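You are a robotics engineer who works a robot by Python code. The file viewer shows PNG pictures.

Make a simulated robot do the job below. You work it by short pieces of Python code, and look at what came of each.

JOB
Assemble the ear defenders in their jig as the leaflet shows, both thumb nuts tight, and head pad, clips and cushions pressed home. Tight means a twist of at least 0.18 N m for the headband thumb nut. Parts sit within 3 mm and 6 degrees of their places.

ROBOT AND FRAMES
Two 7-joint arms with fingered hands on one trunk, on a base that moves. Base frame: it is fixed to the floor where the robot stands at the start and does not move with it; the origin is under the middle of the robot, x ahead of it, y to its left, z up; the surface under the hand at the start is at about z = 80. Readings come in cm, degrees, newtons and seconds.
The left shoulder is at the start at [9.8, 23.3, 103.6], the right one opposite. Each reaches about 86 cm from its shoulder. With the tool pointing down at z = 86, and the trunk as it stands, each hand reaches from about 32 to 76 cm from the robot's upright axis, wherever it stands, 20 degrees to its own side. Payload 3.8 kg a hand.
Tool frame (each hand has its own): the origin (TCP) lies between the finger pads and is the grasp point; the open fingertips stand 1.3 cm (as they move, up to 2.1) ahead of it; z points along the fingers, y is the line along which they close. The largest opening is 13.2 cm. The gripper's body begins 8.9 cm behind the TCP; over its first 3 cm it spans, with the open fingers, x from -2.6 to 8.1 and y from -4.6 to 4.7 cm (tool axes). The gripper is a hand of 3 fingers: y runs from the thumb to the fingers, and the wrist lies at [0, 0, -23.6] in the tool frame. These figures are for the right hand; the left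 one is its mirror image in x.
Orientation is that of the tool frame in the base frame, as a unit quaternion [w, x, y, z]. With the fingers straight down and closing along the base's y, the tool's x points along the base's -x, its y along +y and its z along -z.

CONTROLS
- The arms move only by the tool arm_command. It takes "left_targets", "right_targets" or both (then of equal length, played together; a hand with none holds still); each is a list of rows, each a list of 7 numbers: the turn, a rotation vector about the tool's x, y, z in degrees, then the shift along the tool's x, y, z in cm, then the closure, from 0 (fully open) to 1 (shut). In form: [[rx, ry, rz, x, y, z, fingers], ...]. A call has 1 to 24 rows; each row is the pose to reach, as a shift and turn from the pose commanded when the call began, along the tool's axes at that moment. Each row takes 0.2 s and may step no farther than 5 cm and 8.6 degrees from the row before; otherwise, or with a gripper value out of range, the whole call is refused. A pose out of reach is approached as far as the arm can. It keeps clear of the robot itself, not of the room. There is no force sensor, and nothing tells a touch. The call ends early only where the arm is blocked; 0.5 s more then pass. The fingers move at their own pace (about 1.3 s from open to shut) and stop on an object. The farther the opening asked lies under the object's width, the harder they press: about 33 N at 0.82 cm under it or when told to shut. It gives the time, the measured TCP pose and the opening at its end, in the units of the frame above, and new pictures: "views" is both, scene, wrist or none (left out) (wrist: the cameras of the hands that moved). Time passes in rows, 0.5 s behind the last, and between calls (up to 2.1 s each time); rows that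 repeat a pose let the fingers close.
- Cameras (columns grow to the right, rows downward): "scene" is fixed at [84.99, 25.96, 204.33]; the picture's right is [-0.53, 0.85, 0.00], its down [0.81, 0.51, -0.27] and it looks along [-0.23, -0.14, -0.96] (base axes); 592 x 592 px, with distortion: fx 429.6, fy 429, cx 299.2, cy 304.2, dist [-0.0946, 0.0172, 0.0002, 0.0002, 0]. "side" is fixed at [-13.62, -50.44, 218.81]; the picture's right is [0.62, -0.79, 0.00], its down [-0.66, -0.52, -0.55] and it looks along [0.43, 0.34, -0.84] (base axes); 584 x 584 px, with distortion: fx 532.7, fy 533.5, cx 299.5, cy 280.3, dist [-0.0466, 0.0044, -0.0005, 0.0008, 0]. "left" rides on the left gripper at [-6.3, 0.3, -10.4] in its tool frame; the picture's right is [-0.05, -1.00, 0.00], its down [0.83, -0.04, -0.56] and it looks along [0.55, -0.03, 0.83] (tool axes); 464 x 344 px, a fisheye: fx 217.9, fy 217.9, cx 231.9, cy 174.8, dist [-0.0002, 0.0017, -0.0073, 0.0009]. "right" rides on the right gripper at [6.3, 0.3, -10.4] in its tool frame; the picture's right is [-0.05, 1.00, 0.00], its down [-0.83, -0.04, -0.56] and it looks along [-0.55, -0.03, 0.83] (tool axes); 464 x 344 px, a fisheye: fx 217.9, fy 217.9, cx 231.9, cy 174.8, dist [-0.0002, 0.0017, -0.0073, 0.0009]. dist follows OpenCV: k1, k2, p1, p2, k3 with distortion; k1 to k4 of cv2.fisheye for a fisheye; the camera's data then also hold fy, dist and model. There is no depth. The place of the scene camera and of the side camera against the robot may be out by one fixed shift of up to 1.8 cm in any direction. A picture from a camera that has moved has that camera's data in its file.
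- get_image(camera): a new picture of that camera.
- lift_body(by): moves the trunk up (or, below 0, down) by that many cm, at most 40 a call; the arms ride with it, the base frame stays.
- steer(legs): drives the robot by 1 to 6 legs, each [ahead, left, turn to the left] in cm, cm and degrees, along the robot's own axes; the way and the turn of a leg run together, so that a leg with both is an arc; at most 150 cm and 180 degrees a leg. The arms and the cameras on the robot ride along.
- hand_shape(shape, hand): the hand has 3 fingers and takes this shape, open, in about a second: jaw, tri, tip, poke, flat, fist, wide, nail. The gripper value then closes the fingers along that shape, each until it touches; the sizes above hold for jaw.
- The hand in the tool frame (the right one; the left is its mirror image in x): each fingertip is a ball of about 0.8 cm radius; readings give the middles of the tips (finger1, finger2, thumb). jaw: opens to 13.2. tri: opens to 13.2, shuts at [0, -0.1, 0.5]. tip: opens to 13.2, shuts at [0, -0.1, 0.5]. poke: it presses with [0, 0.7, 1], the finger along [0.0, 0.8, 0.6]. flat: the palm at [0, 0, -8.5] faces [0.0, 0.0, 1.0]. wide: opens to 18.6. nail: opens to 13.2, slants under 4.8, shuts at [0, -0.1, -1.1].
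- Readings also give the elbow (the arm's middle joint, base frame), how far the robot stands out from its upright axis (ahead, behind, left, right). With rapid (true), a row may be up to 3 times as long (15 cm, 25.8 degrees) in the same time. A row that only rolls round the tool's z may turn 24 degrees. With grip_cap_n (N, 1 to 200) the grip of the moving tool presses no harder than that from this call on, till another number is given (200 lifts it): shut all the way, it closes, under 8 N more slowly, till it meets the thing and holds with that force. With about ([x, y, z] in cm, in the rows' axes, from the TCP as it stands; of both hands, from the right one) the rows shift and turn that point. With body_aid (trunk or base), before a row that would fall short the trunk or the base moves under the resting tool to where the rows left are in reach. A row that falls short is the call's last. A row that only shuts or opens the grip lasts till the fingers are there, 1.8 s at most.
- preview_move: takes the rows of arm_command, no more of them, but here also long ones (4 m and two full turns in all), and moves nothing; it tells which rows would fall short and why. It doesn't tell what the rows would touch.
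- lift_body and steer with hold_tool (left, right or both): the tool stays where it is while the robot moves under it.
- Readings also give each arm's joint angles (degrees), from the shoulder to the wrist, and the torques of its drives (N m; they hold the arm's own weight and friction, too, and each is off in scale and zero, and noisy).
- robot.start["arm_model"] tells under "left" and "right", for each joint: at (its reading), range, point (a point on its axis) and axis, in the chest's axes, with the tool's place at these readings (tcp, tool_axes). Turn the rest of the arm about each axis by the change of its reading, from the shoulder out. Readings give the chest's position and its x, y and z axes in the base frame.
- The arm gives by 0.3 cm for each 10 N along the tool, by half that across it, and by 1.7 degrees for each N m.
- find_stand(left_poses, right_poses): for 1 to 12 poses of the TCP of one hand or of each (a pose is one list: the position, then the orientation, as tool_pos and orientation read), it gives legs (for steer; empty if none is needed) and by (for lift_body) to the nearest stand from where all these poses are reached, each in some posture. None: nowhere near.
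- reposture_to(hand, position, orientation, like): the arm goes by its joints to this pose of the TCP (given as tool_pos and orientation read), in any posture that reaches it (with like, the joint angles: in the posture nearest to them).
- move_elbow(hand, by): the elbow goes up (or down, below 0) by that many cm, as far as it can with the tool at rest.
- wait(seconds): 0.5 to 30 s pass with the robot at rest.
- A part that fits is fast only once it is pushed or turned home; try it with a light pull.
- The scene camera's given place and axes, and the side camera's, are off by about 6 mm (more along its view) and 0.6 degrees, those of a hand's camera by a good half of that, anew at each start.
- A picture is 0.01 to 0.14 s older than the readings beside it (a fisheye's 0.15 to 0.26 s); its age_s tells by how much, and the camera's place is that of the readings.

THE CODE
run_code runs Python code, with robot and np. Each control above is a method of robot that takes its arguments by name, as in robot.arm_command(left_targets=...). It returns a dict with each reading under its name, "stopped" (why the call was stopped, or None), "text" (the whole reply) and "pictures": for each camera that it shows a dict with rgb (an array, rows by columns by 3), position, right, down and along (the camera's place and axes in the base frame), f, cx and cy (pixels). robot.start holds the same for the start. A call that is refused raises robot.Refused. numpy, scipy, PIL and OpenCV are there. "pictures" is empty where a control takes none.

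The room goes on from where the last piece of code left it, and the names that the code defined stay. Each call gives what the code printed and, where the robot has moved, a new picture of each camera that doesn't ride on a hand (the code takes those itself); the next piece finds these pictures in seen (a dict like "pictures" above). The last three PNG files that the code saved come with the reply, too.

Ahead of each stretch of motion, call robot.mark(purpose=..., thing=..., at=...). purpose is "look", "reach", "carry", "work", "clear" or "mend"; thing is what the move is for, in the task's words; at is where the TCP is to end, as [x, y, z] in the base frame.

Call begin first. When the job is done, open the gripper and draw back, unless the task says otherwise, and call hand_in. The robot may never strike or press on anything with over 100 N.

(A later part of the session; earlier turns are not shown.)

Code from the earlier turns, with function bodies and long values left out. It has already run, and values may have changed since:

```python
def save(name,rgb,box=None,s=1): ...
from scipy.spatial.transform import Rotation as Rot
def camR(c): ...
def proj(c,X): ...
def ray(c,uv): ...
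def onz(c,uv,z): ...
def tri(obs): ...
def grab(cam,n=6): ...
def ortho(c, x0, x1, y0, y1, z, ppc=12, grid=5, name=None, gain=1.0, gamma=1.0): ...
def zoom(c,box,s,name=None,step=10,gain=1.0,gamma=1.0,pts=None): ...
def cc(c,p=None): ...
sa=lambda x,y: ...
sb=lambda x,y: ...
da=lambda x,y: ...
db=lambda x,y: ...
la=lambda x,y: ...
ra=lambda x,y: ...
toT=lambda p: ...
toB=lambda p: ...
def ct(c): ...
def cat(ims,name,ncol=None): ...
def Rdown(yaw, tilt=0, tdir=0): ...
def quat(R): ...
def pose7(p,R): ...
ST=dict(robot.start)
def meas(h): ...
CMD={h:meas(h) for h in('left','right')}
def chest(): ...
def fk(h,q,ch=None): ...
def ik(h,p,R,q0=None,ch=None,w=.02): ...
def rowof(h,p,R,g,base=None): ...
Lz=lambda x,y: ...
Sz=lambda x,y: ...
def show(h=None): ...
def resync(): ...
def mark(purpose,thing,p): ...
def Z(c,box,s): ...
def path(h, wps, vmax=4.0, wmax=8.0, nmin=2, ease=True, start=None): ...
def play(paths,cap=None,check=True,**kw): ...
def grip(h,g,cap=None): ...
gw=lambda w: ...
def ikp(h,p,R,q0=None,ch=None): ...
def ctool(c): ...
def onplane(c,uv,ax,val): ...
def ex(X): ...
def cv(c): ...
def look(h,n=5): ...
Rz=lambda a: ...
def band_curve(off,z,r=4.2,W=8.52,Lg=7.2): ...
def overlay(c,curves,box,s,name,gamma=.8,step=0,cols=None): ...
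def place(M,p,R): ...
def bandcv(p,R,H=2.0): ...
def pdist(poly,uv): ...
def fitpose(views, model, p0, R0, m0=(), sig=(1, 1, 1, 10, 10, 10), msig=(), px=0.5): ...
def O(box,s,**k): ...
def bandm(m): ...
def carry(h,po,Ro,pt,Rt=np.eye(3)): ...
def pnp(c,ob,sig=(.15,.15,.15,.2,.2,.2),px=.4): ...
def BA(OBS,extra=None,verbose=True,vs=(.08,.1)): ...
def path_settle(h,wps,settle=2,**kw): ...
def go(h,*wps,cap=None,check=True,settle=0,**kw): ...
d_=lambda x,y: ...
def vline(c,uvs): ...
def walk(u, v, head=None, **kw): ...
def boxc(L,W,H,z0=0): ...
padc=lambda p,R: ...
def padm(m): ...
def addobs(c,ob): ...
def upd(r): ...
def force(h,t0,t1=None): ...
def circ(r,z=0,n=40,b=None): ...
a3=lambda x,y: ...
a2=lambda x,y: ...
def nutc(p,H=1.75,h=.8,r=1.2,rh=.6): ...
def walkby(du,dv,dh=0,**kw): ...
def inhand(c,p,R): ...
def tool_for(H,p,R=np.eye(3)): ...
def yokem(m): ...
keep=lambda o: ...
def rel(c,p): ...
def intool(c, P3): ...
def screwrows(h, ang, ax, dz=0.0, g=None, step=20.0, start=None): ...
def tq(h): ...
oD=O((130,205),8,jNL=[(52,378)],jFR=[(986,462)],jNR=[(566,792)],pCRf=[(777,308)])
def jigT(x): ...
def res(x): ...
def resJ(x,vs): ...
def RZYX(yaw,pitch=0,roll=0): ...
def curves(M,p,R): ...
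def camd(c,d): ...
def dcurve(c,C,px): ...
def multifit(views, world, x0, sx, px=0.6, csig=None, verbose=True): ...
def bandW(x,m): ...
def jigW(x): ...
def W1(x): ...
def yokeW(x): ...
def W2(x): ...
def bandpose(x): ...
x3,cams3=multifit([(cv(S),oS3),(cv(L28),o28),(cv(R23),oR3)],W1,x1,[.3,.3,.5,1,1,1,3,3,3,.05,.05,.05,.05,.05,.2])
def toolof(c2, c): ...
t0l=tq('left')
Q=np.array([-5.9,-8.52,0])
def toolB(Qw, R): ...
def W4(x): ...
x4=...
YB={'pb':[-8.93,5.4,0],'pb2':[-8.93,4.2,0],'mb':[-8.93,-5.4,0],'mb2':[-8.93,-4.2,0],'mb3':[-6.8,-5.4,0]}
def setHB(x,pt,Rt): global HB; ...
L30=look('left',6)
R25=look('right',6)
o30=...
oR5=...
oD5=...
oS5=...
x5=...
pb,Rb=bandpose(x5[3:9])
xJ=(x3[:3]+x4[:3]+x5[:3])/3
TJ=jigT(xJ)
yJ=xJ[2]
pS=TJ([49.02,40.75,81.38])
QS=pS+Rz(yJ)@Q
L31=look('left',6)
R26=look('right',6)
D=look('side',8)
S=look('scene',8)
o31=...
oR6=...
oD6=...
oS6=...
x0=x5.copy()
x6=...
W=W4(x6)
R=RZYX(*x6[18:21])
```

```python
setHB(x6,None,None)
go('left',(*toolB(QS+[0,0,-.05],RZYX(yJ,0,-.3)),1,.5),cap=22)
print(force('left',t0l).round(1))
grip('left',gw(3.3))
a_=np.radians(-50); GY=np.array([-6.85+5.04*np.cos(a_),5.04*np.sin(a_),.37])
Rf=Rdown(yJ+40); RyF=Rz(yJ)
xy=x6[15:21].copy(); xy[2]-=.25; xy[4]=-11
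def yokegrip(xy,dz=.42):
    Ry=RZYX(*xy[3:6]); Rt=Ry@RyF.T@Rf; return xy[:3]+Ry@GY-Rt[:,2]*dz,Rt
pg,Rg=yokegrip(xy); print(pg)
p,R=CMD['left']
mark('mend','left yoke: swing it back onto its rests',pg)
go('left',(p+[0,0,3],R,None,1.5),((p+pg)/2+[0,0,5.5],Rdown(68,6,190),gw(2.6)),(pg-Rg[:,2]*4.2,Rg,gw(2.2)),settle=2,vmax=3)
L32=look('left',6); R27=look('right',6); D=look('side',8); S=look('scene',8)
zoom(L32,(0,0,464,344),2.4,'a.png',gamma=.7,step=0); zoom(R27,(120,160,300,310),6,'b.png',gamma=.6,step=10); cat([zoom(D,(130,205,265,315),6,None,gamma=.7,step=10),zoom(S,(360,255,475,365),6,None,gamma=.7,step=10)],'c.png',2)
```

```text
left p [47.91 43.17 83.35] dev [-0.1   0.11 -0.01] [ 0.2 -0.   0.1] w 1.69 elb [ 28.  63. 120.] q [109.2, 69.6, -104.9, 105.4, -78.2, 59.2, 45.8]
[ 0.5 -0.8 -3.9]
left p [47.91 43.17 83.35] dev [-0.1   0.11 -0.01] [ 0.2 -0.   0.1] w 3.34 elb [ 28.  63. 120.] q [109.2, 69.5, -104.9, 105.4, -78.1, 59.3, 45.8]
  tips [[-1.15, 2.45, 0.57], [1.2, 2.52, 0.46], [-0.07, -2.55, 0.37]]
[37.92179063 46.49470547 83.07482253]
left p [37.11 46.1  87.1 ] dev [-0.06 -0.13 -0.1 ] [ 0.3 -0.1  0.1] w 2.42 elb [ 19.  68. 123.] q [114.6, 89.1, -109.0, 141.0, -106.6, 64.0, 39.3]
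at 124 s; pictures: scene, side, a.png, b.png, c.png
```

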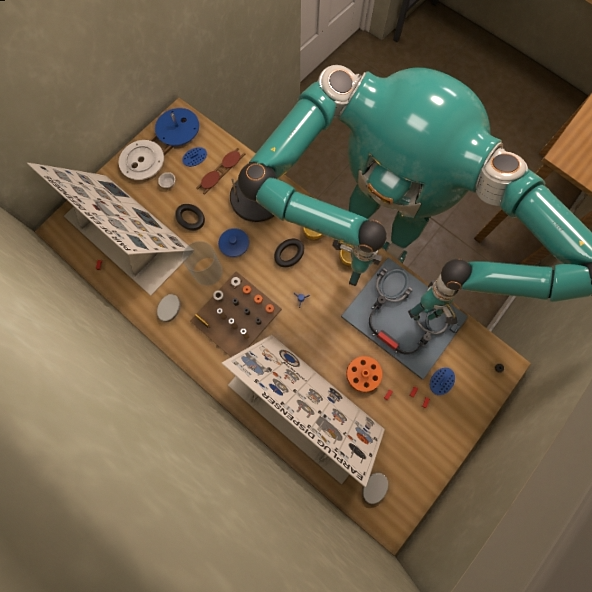

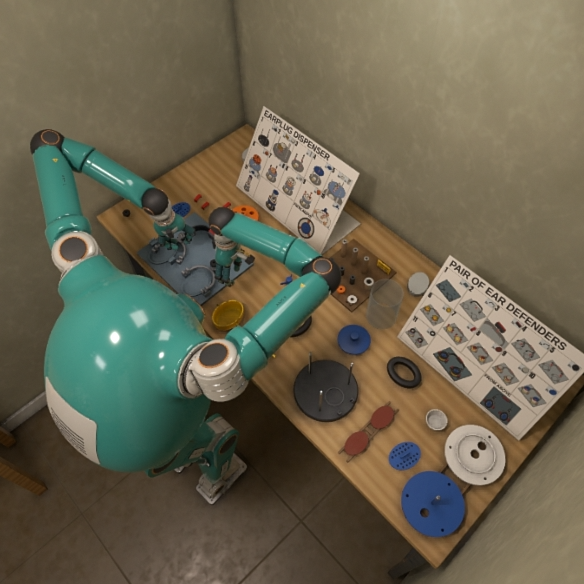

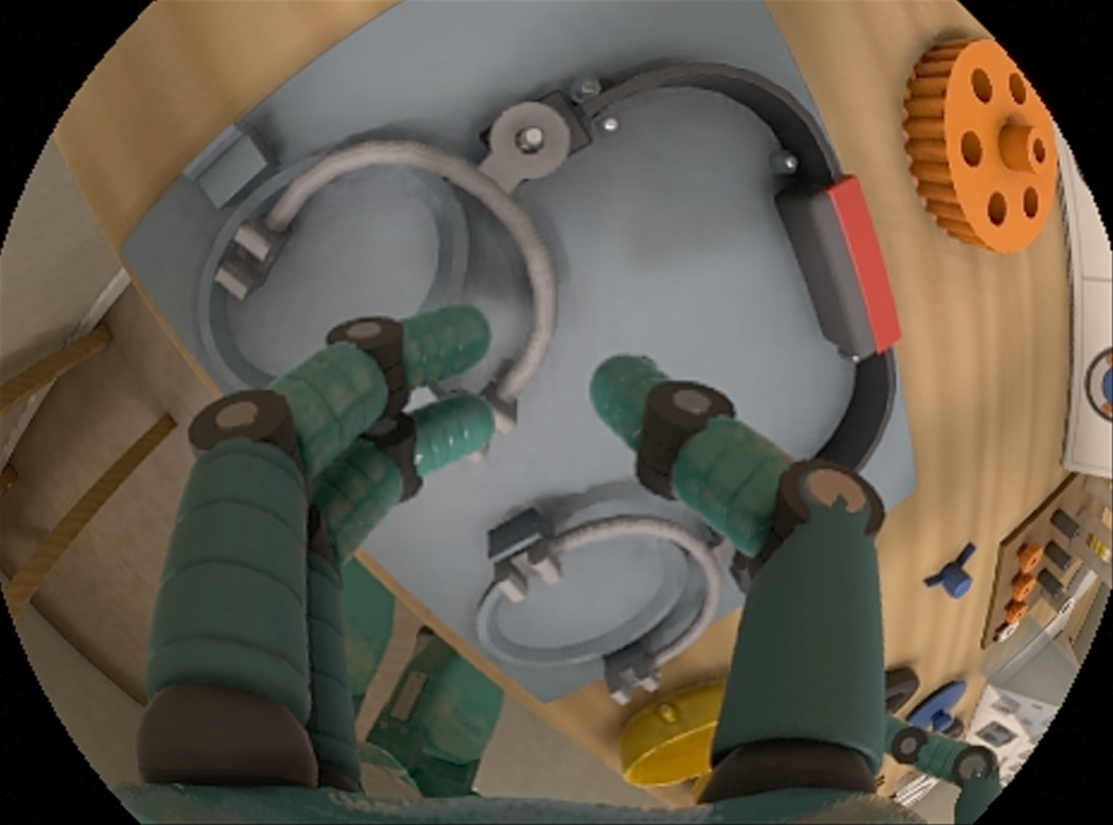

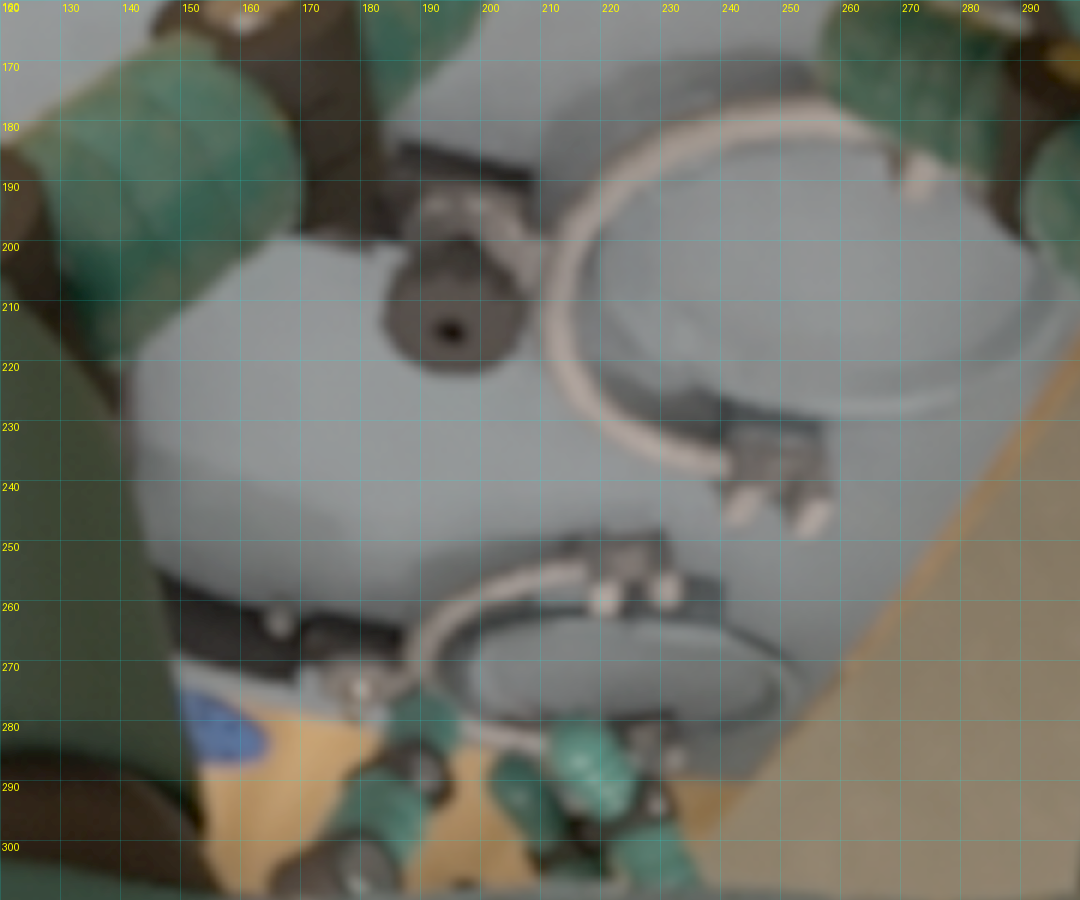

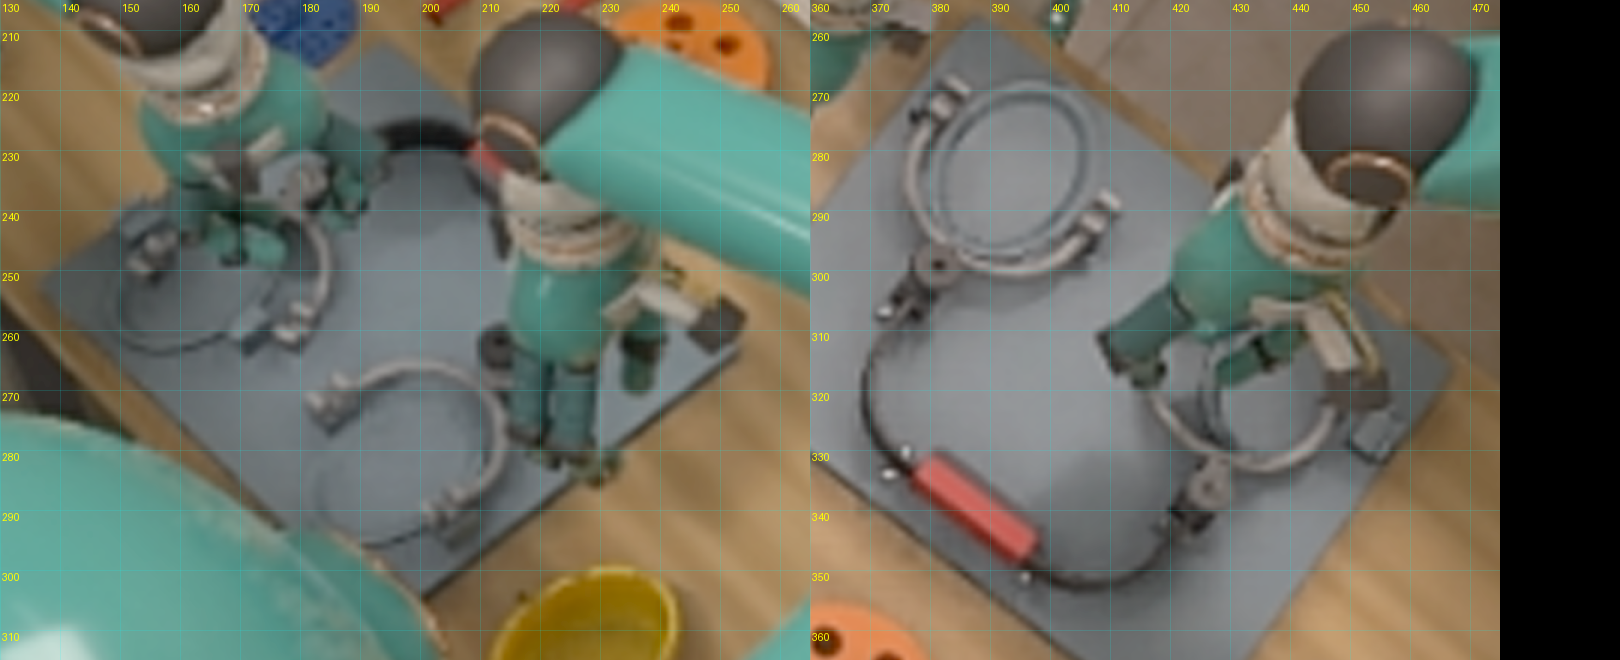

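```python
o32=O((0,0),2.4,pLi=[(611,124)],pCLn=[(790,161)],pCRn=[(856,358)],jFR=[(916,487)],jNL=[(120,249)],jNR=[(548,702)],qLi=[(829,186)],qLo=[(857,177)],qRi=[(878,352)],qRo=[(900,337)],sL=[(533,136)],y_e=[(530,141)],y_w=[(290,200),(340,162),(400,153),(460,172),(510,215),(540,280),(540,340),(515,385)],y_pA=[(253,240)],y_pD=[(231,281)],ct=[(620,92),(700,68),(770,85),(820,135)])
oR7=O((120,160),6,nut=[(450,331)],y_mA=[(605,599)],y_mD=[(667,592)],y_w=[(560,574),(480,598),(425,655),(520,742)],pLi=[(280,624)])+O((0,0),2.4,jFR=[(283,293)])
oD7=oD[:2]+O((130,205),6,y_e=[(303,185)],y_mA=[(302,312)],y_mD=[(288,335)],y_w=[(310,225),(326,270)],ot=[(400,120),(450,122)],jFL=[(385,45)])
oS7=O((360,255),6,nut=[(938-810,264)],pRo=[(885-810,311)],pCRf=[(888-810,473)],pCRn=[(906-810,453)],pCLf=[(1025-810,577)],ct=[(866-810,390),(880-810,430),(1070-810,583),(1130-810,573)],qRi=[(927-810,458)],qLi=[(1035-810,538)],y_e=[(1208-810,488)],y_w=[(1160-810,410),(1200-810,452),(1260-810,467),(1315-810,443)],jNL=[(1455-810,368)])
x0=x6.copy(); x0[5]-=.2; x0[15:21]=xy
x7,cams7=multifit([(cv(D),oD7),(cv(L32),o32),(cv(R27),oR7),(cv(S),oS7)],W4,x0,[.1,.1,.2,1,1,1,3,5,5,.03,.03,.03,.03,.05,.1,1,1,1,20,20,20])
W=W4(x7); print(W['sL'],W['sR'],W['nut'])
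pt,Rt=toolof(cams7[1],L32); print('true-cmd',(pt-CMD['left'][0]).round(2),np.degrees(Rot.from_matrix(Rt@CMD['left'][1].T).as_rotvec()).round(2))
print(yokegrip(x7[15:21])[0], ST['left_fingertips'])
```

```text
side [ 0.04  0.02  0.    0.   -0.   -0.01] jNL[0.0, -0.2] jFR[0.1, -0.1] y_e[0.2, -0.4] y_mA[-0.2, 0.4] y_mD[-0.5, 0.6] y_w[0.1] y_w[-0.1] ot[-0.0] ot[-0.0] jFL[0.3, -0.5]
left [-0.03  0.06  0.05 -0.06 -0.   -0.13] pLi[-0.9, 0.7] pCLn[-0.1, 1.0] pCRn[0.4, -0.7] jFR[0.2, 0.0] jNL[0.2, -0.4] jNR[-0.2, -0.1] qLi[-0.3, 1.4] qLo[-0.5, -0.9] qRi[-0.2, 0.6] qRo[0.5, 0.2] sL[0.3, 0.0] y_e[-0.6, 0.1] y_w[-1.7] y_w[0.6] y_w[0.4] y_w[-0.8] y_w[-1.1] y_w[-0.3] y_w[0.4] y_w[-2.1] y_pA[-0.7, 0.2] y_pD[0.1, -0.3] ct[-0.1] ct[-0.7] ct[-0.1] ct[0.1]
right [ 0.01 -0.   -0.08 -0.17 -0.1   0.12] nut[-0.2, -0.2] y_mA[0.4, 0.4] y_mD[0.7, -0.1] y_w[-1.0] y_w[0.0] y_w[-0.7] y_w[0.9] pLi[-0.1, 0.6] jFR[-0.1, 0.5]
scene [ 0.   -0.01  0.   -0.    0.    0.01] nut[-0.4, 0.1] pRo[-0.2, -0.1] pCRf[-0.0, 0.2] pCRn[-0.1, -0.1] pCLf[-0.3, 0.5] ct[0.0] ct[-0.2] ct[0.5] ct[-0.8] qRi[0.1, -0.4] qLi[-0.0, 0.1] y_e[0.5, 0.2] y_w[0.4] y_w[0.4] y_w[0.2] y_w[0.1] jNL[-0.3, -0.1]
x [-4.800e-01  1.920e+00  1.220e+00  4.858e+01  4.288e+01  8.140e+01
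  1.060e+00 -1.190e+00  1.900e-01  5.100e-01 -7.600e-01  3.200e+00
  2.510e+00 -1.000e-02  3.880e+00  4.016e+01  5.123e+01  8.276e+01
  1.868e+01 -1.053e+01 -1.360e+00] 
sd [0.07 0.07 0.13 0.11 0.08 0.07 0.26 1.3  0.69 0.03 0.03 0.03 0.03 0.05
 0.1  0.07 0.08 0.17 0.36 1.26 0.79]
[[40.14927715 51.24238184 84.15196134]] [[40.46473695 34.18538836 84.09665826]] [40.44441146 34.18182114 85.08094565]
true-cmd [-0.16  0.   -0.08] [-0.05 -0.34 -0.24]
[37.87265053 46.40732948 82.97044646] [[-1.19, 1.95, 0.47], [1.18, 1.9, 0.54], [-0.07, -2.02, 0.38]]
at 124 s; pictures: none, as the robot has not moved
```

```python
xy=x7[15:21].copy(); pg,Rg=yokegrip(xy); offL=np.array([.16,0,.08])
go('left',(pg+offL,Rg,gw(2.1),1.5))
grip('left',1,cap=8)
xJ=(x3[:3]+x4[:3]+x5[:3]+x6[:3]+x7[:3])/5; TJ=jigT(xJ); yJ=xJ[2]; print(xJ)
sLw=np.array([40.15,51.24,0])
def ty(z,yaw,pitch,roll=0): a,b=yokegrip(np.r_[sLw[:2],z,yaw,pitch,roll]); return a+offL,b
go('left',(*ty(83.1,18,0),1,.5),(*ty(83.15,13,4),1,.5),(*ty(83.15,yJ,4),1,.5),wmax=4,settle=2,cap=8)
L33=look('left',6); R28=look('right',6); D=look('side',8); S=look('scene',8)
zoom(L33,(0,0,464,344),2.4,'a.png',gamma=.7,step=0); zoom(R28,(120,160,300,310),6,'b.png',gamma=.6,step=10); cat([zoom(D,(130,205,265,315),6,None,gamma=.7,step=10),zoom(S,(360,255,475,365),6,None,gamma=.7,step=10)],'c.png',2)
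```

```text
left p [37.96 46.45 83.05] dev [-0.08  0.04 -0.  ] [0.1 0.1 0.1] w 1.99 elb [ 21.  68. 122.] q [112.7, 86.0, -114.1, 137.3, -112.2, 57.6, 40.8]
left p [37.92 46.44 83.01] dev [-0.12  0.03 -0.04] [0.1 0.1 0.1] w 0.68 elb [ 21.  68. 122.] q [112.6, 86.0, -114.1, 137.3, -112.2, 57.6, 40.8]
  tips [[-1.24, 1.11, 0.51], [1.23, 1.11, 0.41], [0.0, -1.13, 0.46]]
[-0.50766677  1.95868464  1.22908317]
left p [36.86 47.28 84.23] dev [ 0.01 -0.03 -0.04] [0.2 0.2 0.1] w 0.58 elb [ 21.  67. 123.] q [114.3, 84.3, -112.7, 127.3, -87.5, 62.2, 4.8]
at 129 s; pictures: scene, side, a.png, b.png, c.png
```

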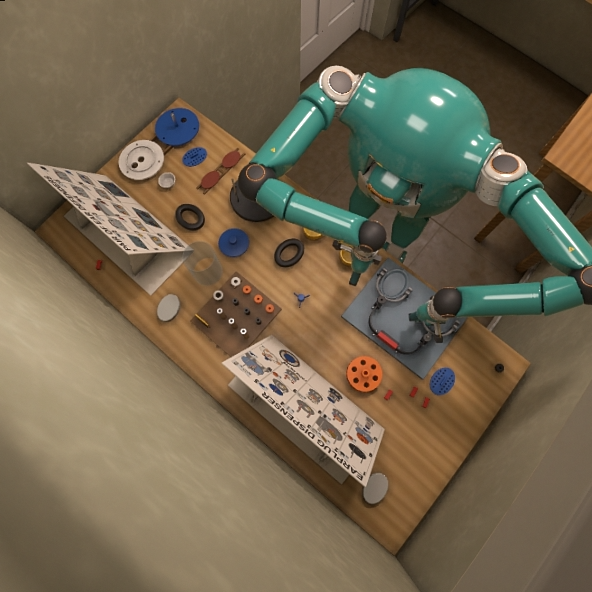

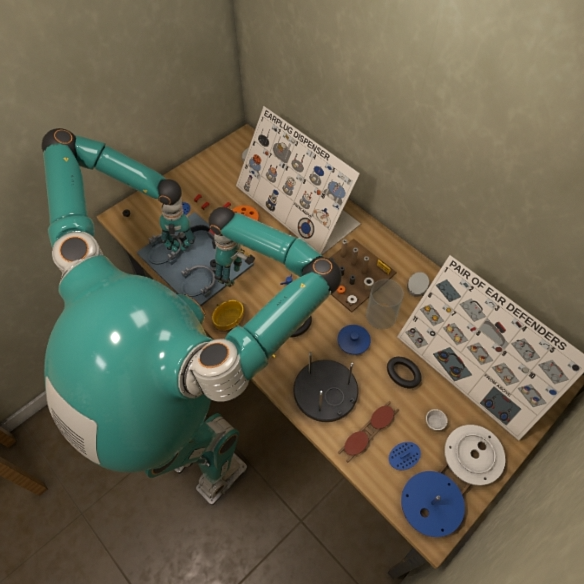

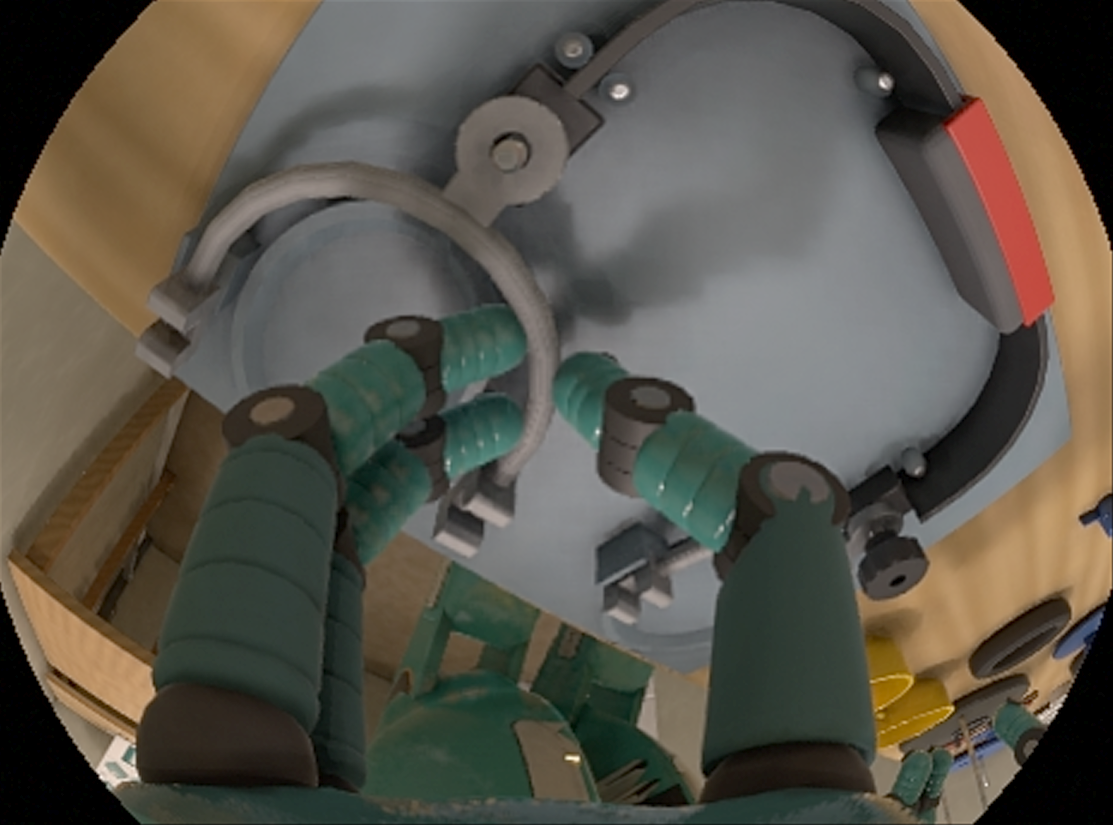

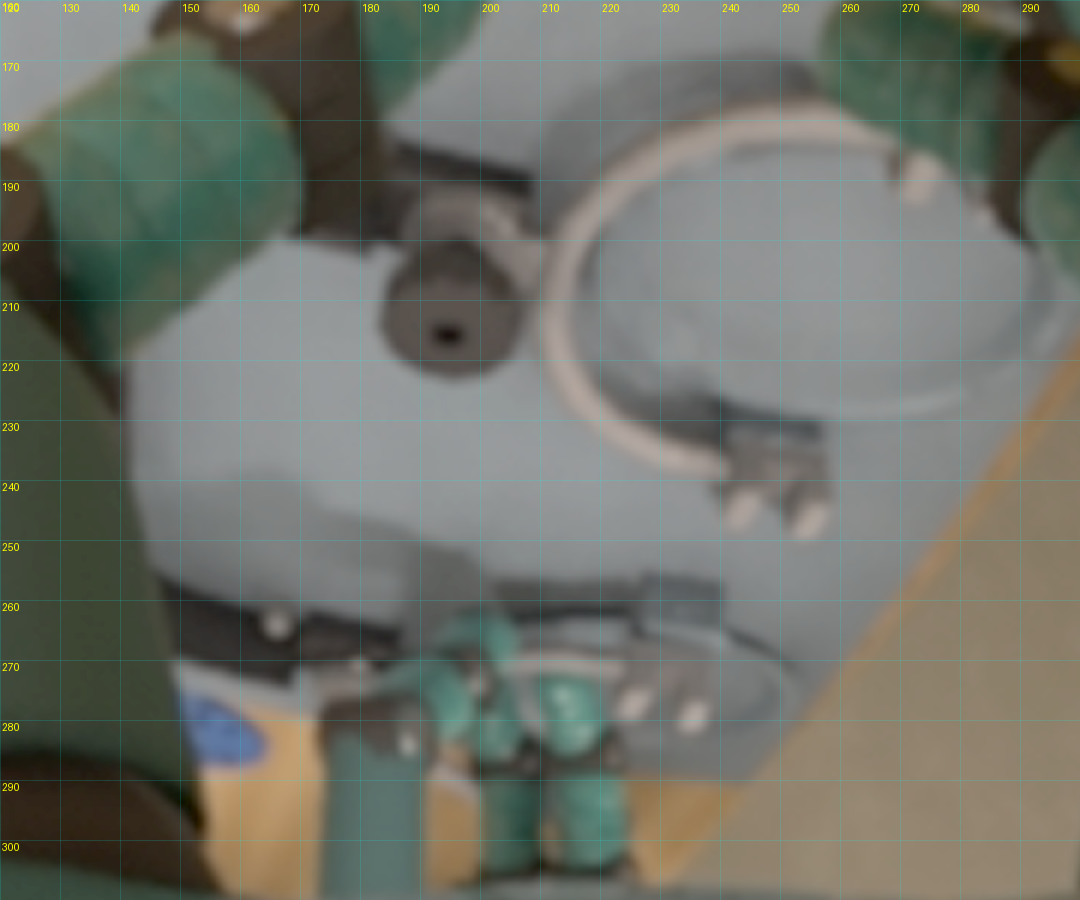

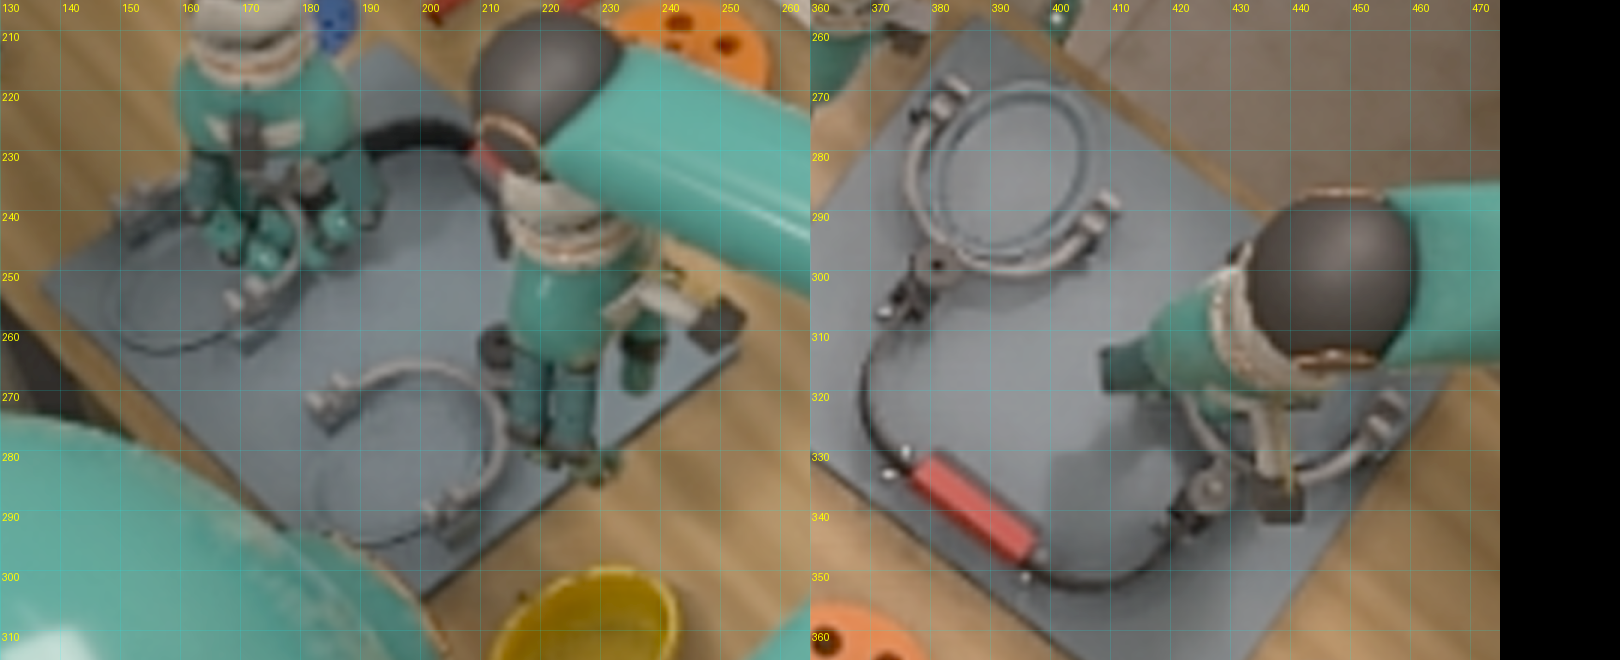

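```python
o33=O((0,0),2.4,pLi=[(619,91)],pLo=[(573,48)],pCLn=[(884,82)],pRi=[(917,467)],jFR=[(1072,436)],qLi=[(946,128)],qLo=[(978,97)],qRi=[(1029,324)],qRo=[(1053,297)],sL=[(509,153)],y_e=[(511,150)],y_w=[(212,250),(262,197),(340,180),(420,197),(490,250),(535,320),(540,400),(520,455)],y_pA=[(170,307)],y_pD=[(157,355)],y_mA=[(490,511)],y_mD=[(456,542)],nut=[(899,579)])
oR8=O((120,160),6,nut=[(448,335)],y_mA=[(634,704)],y_mD=[(695,716)],y_w=[(560,660)],pLi=[(277,625)])+O((0,0),2.4,jFR=[(283,293)])
oD8=oD[:2]+O((130,205),6,y_e=[(305,178)],y_mA=[(257,286)],y_mD=[(235,301)],y_w=[(294,240)],ot=[(400,120),(450,122)],jFL=[(385,45)])
oS8=O((360,255),6,nut=[(938-810,264)],pRo=[(885-810,311)],pCRf=[(888-810,473)],pCRn=[(906-810,453)],pCLf=[(1025-810,577)],qRi=[(927-810,458)],qLi=[(1035-810,538)],y_e=[(1212-810,488)],y_w=[(1200-810,425),(1330-810,470)],y_pA=[(1381-810,425)],y_pD=[(1393-810,403)])
x0=x7.copy(); x0[15:21]=[40.15,51.24,83.1,1.2,4,0]
x8,cams8=multifit([(cv(D),oD8),(cv(L33),o33),(cv(R28),oR8),(cv(S),oS8)],W4,x0,[.1,.1,.2,.2,.2,.1,.5,1,1,.03,.03,.03,.03,.05,.1,1,1,1,20,20,20])
W=W4(x8); print(W['sL'],W['sR'],W['nut']); print('rests',TJ([[33,44.5,0],[33,54,0]]).round(2), W['y_mA'],W['y_mD'],W['y_pA'],W['y_pD'])
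R=RZYX(*x8[18:21]); print({k:(R@np.array(v)+x8[15:18]).round(2).tolist() for k,v in YB.items()})
zoom(L33,(335,180,405,260),12,'a.png',gamma=.55,step=10)
```

```text
side [ 0.04  0.02  0.    0.   -0.   -0.01] jNL[-0.0, -0.4] jFR[-0.0, -0.1] y_e[-0.2, -0.1] y_mA[-0.2, 0.3] y_mD[-0.4, 0.6] y_w[-0.9] ot[0.1] ot[-0.0] jFL[0.3, -0.6]
left [-0.07 -0.07  0.06  0.05  0.16 -0.06] pLi[0.1, -0.2] pLo[0.1, 0.7] pCLn[-0.0, -0.0] pRi[-0.2, 0.3] jFR[-0.1, -0.7] qLi[-0.2, -1.3] qLo[0.4, 0.0] qRi[-1.2, -0.2] qRo[0.4, 0.7] sL[0.0, 0.3] y_e[-0.7, 0.3] y_w[-2.0] y_w[1.1] y_w[-0.1] y_w[-0.5] y_w[-1.1] y_w[0.7] y_w[-0.4] y_w[-1.2] y_pA[-0.0, -0.1] y_pD[-0.1, -0.3] y_mA[-0.4, 0.2] y_mD[0.3, 0.1] nut[-0.3, 0.0]
right [ 0.02 -0.01 -0.05 -0.11 -0.09  0.21] nut[-0.5, -0.0] y_mA[0.2, 0.1] y_mD[0.5, -0.2] y_w[-0.7] pLi[0.0, 0.2] jFR[-0.1, 0.2]
scene [ 0.03  0.01  0.    0.   -0.   -0.  ] nut[-0.2, 0.0] pRo[-0.0, -0.2] pCRf[0.1, 0.2] pCRn[-0.0, -0.1] pCLf[-0.2, 0.5] qRi[0.0, -0.4] qLi[-0.4, 0.0] y_e[0.2, 0.5] y_w[-0.1] y_w[-0.1] y_pA[-0.0, 0.1] y_pD[0.8, -0.6]
x [-4.700e-01  1.960e+00  1.160e+00  4.862e+01  4.285e+01  8.138e+01
  8.000e-01 -7.100e-01 -3.900e-01  5.000e-01 -7.600e-01  3.160e+00
  2.510e+00 -5.000e-02  3.890e+00  4.014e+01  5.132e+01  8.301e+01
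  4.380e+00  3.940e+00  1.500e-01] 
sd [0.06 0.06 0.13 0.07 0.07 0.06 0.21 0.7  0.48 0.03 0.03 0.03 0.03 0.04
 0.09 0.08 0.07 0.15 0.28 1.08 0.42]
[[40.24263677 51.2832036  84.11706861]] [[40.48079057 34.22525732 84.23261857]] [40.46832581 34.23180652 85.22512765]
rests [[32.41 46.29  0.  ]
 [32.21 55.79  0.  ]] [[33.55296864 46.01531761 84.97844557]] [[31.98374564 45.89506359 85.086911  ]] [[32.82348823 55.55758698 85.00406489]] [[31.25426524 55.43733296 85.11253032]]
{'pb': [30.84, 56.03, 83.64], 'pb2': [30.94, 54.83, 83.63], 'mb': [31.67, 45.26, 83.61], 'mb2': [31.58, 46.45, 83.61], 'mb3': [33.79, 45.42, 83.46]}
at 129 s; pictures: a.png
```

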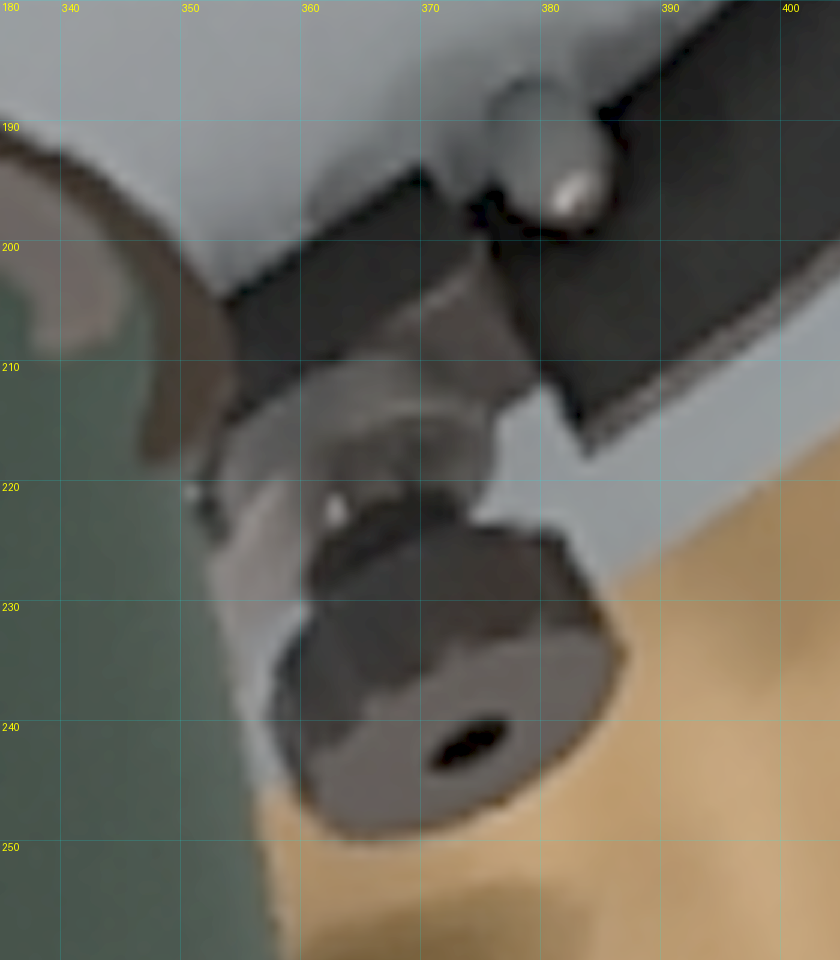

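```python
go('left',(*ty(83.0,yJ-3.0,3),1,.4),(*ty(82.62,yJ-3.0,0),1,.4),wmax=2.5,cap=8)
grip('left',gw(2.0))
p,R=CMD['left']
mark('clear','left yoke',p+[0,0,5])
go('left',(p+[0,0,4.5],R,None,2),settle=2)
L34=look('left',6); R29=look('right',6); D=look('side',8); S=look('scene',8)
zoom(L34,(0,0,464,344),2.4,'a.png',gamma=.7,step=0); zoom(R29,(120,160,300,310),6,'b.png',gamma=.6,step=10); cat([zoom(D,(130,205,265,315),6,None,gamma=.7,step=10),zoom(S,(360,255,475,365),6,None,gamma=.7,step=10)],'c.png',2)
```

```text
left p [36.48 47.44 83.38] dev [-0.1  -0.05 -0.11] [ 0.1  0.1 -0. ] w 0.57 elb [ 20.  68. 122.] q [112.9, 86.3, -113.2, 130.9, -94.7, 59.5, 6.1]
left p [36.49 47.44 83.38] dev [-0.09 -0.05 -0.11] [ 0.1  0.1 -0. ] w 1.93 elb [ 20.  68. 122.] q [112.9, 86.2, -113.2, 130.9, -94.7, 59.5, 6.1]
  tips [[-1.15, 1.83, 0.47], [1.24, 1.89, 0.5], [0.03, -1.92, 0.38]]
left p [36.49 47.46 87.9 ] dev [-0.1  -0.03 -0.09] [0.2 0.2 0.2] w 1.98 elb [ 18.  68. 124.] q [117.6, 90.1, -109.6, 132.5, -87.9, 65.5, 3.1]
at 133 s; pictures: scene, side, a.png, b.png, c.png
```

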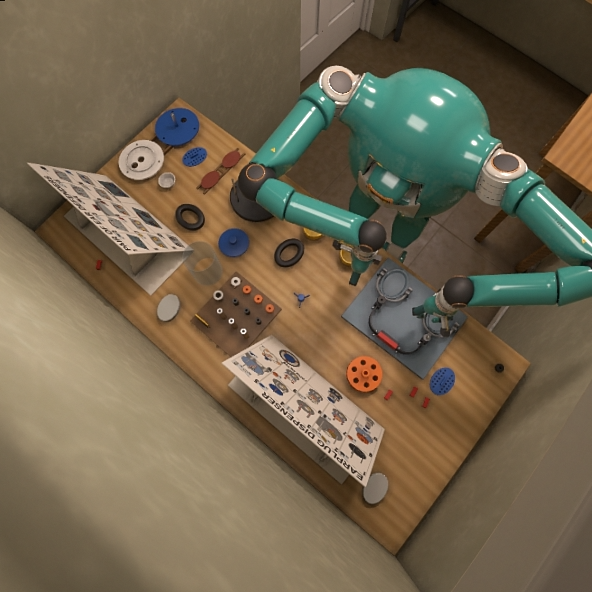

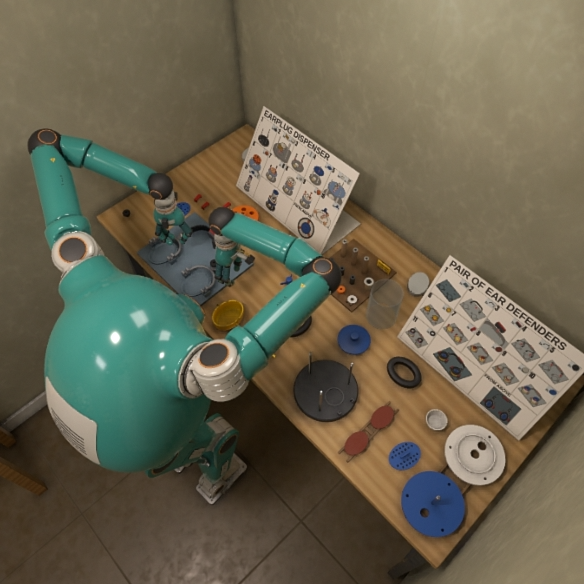

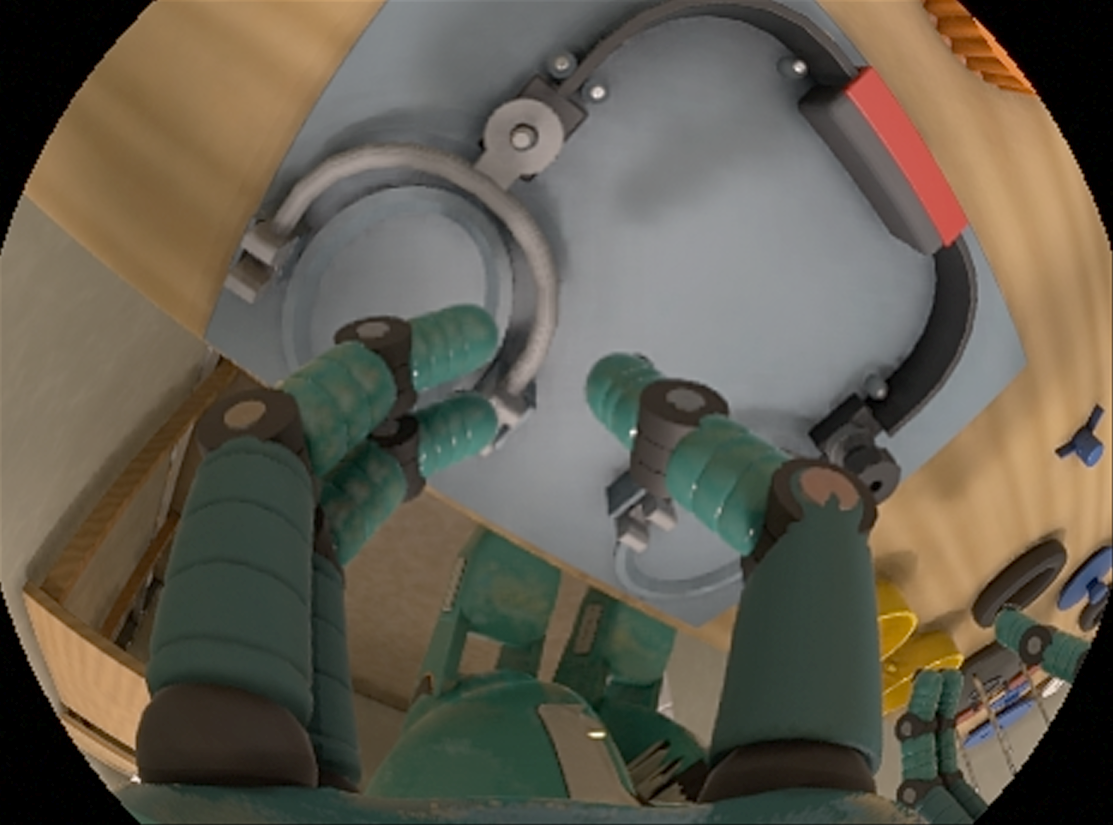

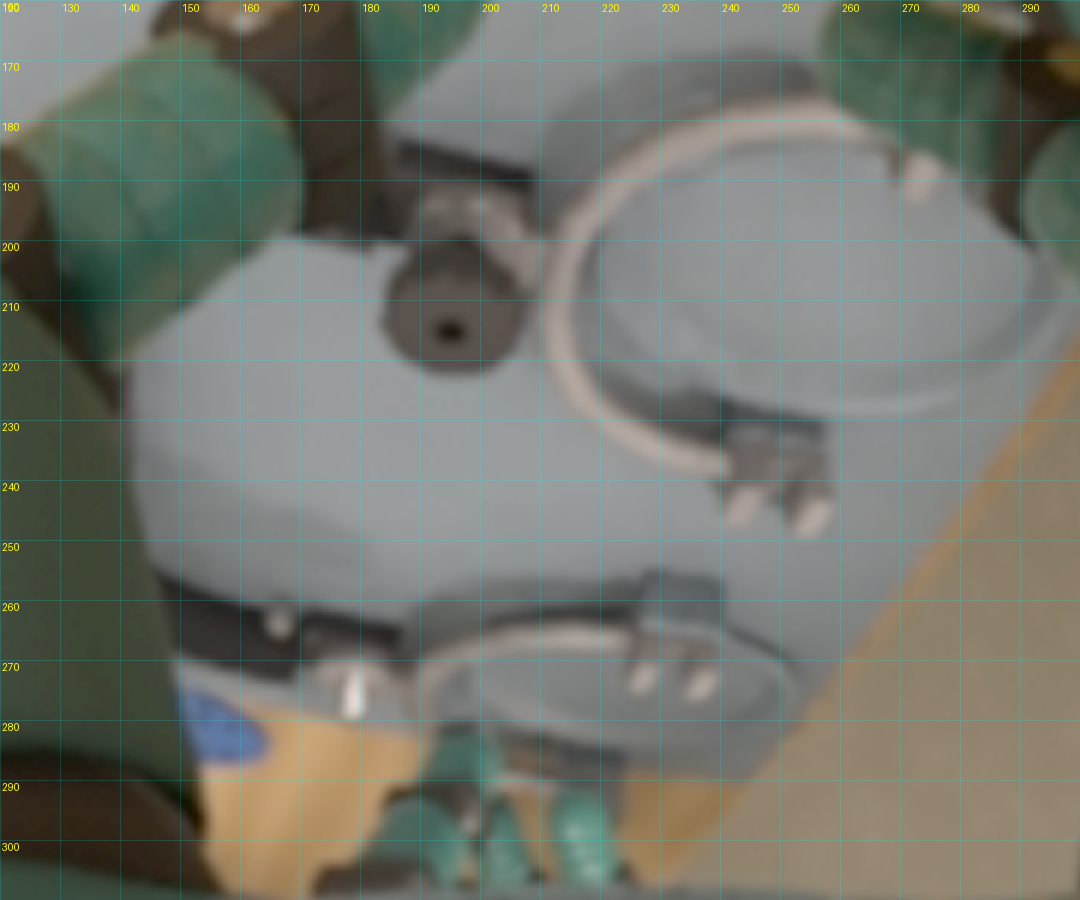

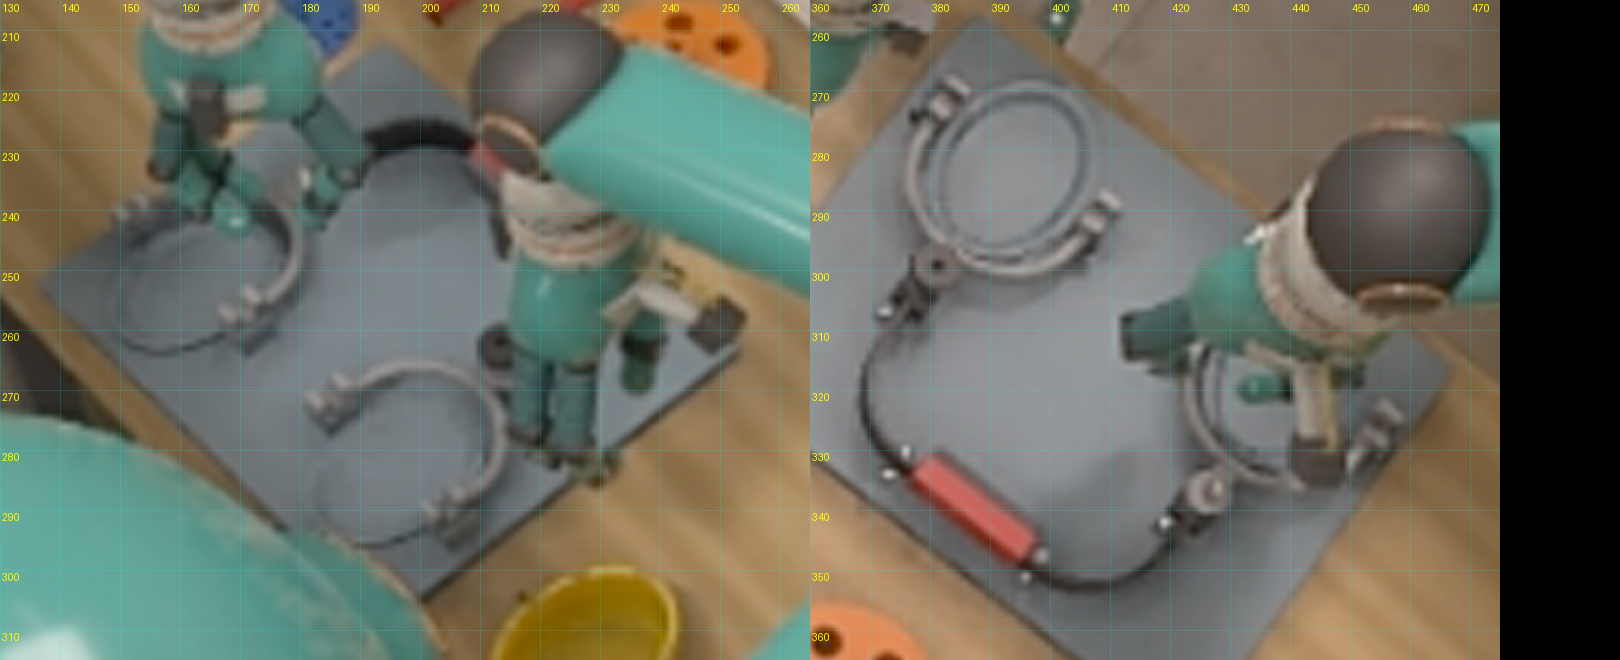

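```python
o34=O((0,0),2.4,pLi=[(597,93)],pLo=[(563,63)],pCLn=[(799,67)],pRi=[(877,388)],jFR=[(1028,363)],jNL=[(204,337)],jNR=[(700,626)],qLi=[(845,90)],qLo=[(869,67)],qRi=[(947,245)],qRo=[(968,224)],sL=[(522,136)],y_e=[(523,134)],y_w=[(300,195),(345,164),(400,157),(460,173),(515,215),(545,280),(543,340),(522,380)],y_pA=[(260,245)],y_pD=[(240,288)],y_mA=[(508,415)],nut=[(877,487)],z_pA=[(662,520)],z_pD=[(634,543)])
oR9=O((120,160),6,nut=[(450,331)],y_mA=[(644,680)],y_mD=[(702,687)],y_w=[(560,635),(470,650)],pLi=[(280,624)],z_pA=[(743,507)],z_pD=[(810,517)],z_mA=[(921,180)],z_w=[(820,122),(680,150),(585,225),(560,320),(600,410),(690,460)])+O((0,0),2.4,jFR=[(283,293)])
oD9=oD[:2]+O((130,205),6,y_mA=[(254,297)],y_mD=[(230,315)],y_w=[(294,250)],ot=[(400,120),(450,122)],jFL=[(385,45)],z_pA=[(340,382)],z_pD=[(317,401)],z_mA=[(452,497)],z_mD=[(430,515)],z_w=[(380,370),(440,367),(495,410),(495,460)])
oS9=O((360,255),6,nut=[(938-810,264)],pRo=[(885-810,311)],pCRf=[(888-810,473)],pCRn=[(906-810,453)],pCLf=[(1025-810,577)],pLi=[(1164-810,523)],qRi=[(927-810,458)],qLi=[(1035-810,538)],y_e=[(1208-810,490)],y_w=[(1192-810,400),(1230-810,460)],y_pA=[(1373-810,432)],y_pD=[(1390-810,410)],z_pA=[(1095-810,221)],z_pD=[(1110-810,200)],z_mA=[(944-810,105)],z_mD=[(959-810,84)],z_w=[(912-810,180),(1020-810,273)])
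def W5(x):
    W=W4(x[:21]); W.update({'z_'+k:v for k,v in yokeW(x[21:27]).items()}); return W
x0=np.r_[x8,40.5,34.2,82.55,1.2,0,0]; x0[15:21]=[40.15,51.24,82.55,1.2,0,0]
x9,cams9=multifit([(cv(D),oD9),(cv(L34),o34),(cv(R29),oR9),(cv(S),oS9)],W5,x0,[.1,.1,.2,.2,.2,.1,.5,1,1,.03,.03,.03,.03,.05,.1,1,1,1,20,20,20,.1,.1,.5,20,20,20])
W=W5(x9); print(W['sL'],W['sR'],W['nut']); print('rests',TJ([[33,44.5,0],[33,54,0],[33,27.45,0],[33,36.95,0]]).round(2)); print({k:W[k].round(2).tolist() for k in W if k[-2:] in('mA','mD','pA','pD')})
n=W['nut']
def C(r,z): a=np.linspace(0,2*np.pi,40); return np.c_[n[0]+r*np.cos(a),n[1]+r*np.sin(a),z+0*a]
overlay(cams8[1],[C(1.2,85.15),C(1.2,84.32),C(.7,83.47),C(1.09,83.0),C(1.09,82.5)],np.array([335,180,405,260]),12,'a.png',gamma=.5)
```

```text
side [ 0.08  0.06  0.    0.   -0.   -0.01] jNL[-0.1, -0.3] jFR[-0.1, -0.0] y_mA[-0.5, 0.0] y_mD[-0.4, -0.0] y_w[-0.7] ot[0.3] ot[0.2] jFL[0.2, -0.5] z_pA[-0.2, 0.2] z_pD[-0.5, -0.0] z_mA[0.5, -0.8] z_mD[-0.0, -0.7] z_w[0.6] z_w[0.4] z_w[-0.3] z_w[-0.3]
left [-0.08 -0.01  0.08  0.07 -0.05 -0.  ] pLi[0.3, -0.4] pLo[-0.4, 0.3] pCLn[0.1, 0.0] pRi[1.2, 1.6] jFR[-0.3, -0.6] jNL[0.3, 0.0] jNR[-0.1, -0.1] qLi[0.1, 0.1] qLo[0.5, -0.3] qRi[-0.2, 0.0] qRo[0.0, -0.4] sL[0.1, 0.4] y_e[-0.6, 0.4] y_w[-0.0] y_w[0.7] y_w[-0.7] y_w[-1.6] y_w[-0.6] y_w[0.1] y_w[-0.1] y_w[-2.2] y_pA[-0.8, 1.1] y_pD[0.4, -0.3] y_mA[-1.7, 0.3] nut[-0.5, -0.1] z_pA[-0.3, -0.0] z_pD[-0.8, -0.5]
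right [ 0.03 -0.02  0.03 -0.04 -0.    0.08] nut[-0.2, 0.4] y_mA[0.1, -0.2] y_mD[0.4, -0.1] y_w[-0.3] y_w[-0.3] pLi[0.1, -0.1] z_pA[0.0, 0.3] z_pD[0.4, 0.5] z_mA[1.4, 0.0] z_w[-0.5] z_w[-0.1] z_w[-1.2] z_w[-2.0] z_w[-0.1] z_w[-0.2] jFR[0.4, 0.4]
scene [ 0.05  0.03  0.01  0.   -0.   -0.01] nut[-0.0, -0.1] pRo[0.0, -0.2] pCRf[0.1, 0.1] pCRn[0.0, -0.2] pCLf[-0.1, 0.4] pLi[0.0, -0.0] qRi[0.1, -0.5] qLi[-0.3, 0.1] y_e[0.4, 0.5] y_w[-0.4] y_w[-0.7] y_pA[0.6, 0.7] y_pD[0.6, 0.2] z_pA[-0.1, 0.3] z_pD[0.5, -0.2] z_mA[-0.7, -0.4] z_mD[-0.0, -0.7] z_w[-0.2] z_w[0.6]
x [-4.800e-01  1.990e+00  1.180e+00  4.859e+01  4.287e+01  8.135e+01
  7.300e-01 -6.200e-01 -6.500e-01  4.700e-01 -7.600e-01  3.180e+00
  2.510e+00 -5.000e-02  3.890e+00  4.019e+01  5.137e+01  8.246e+01
  2.270e+00 -1.100e-01 -2.200e+00  4.051e+01  3.416e+01  8.272e+01
  8.300e-01 -2.200e-01 -1.780e+00] 
sd [0.06 0.06 0.12 0.07 0.07 0.06 0.2  0.7  0.54 0.03 0.03 0.02 0.03 0.04
 0.09 0.07 0.07 0.17 0.36 1.31 0.71 0.06 0.07 0.15 0.51 1.15 0.63]
[[40.23418335 51.3295025  84.06110257]] [[40.44836458 34.2719325  84.25353997]] [40.43751882 34.28295091 85.24227829]
rests [[32.41 46.29  0.  ]
 [32.21 55.79  0.  ]
 [32.78 29.24  0.  ]
 [32.57 38.74  0.  ]]
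{'y_pA': [[32.91, 55.93, 83.76]], 'y_pD': [[31.33, 55.86, 83.76]], 'y_mA': [[33.29, 46.37, 84.13]], 'y_mD': [[31.71, 46.31, 84.13]], 'z_pA': [[33.35, 38.89, 84.04]], 'z_pD': [[31.77, 38.86, 84.04]], 'z_mA': [[33.48, 29.32, 84.34]], 'z_mD': [[31.91, 29.3, 84.33]]}
at 133 s; pictures: a.png
```

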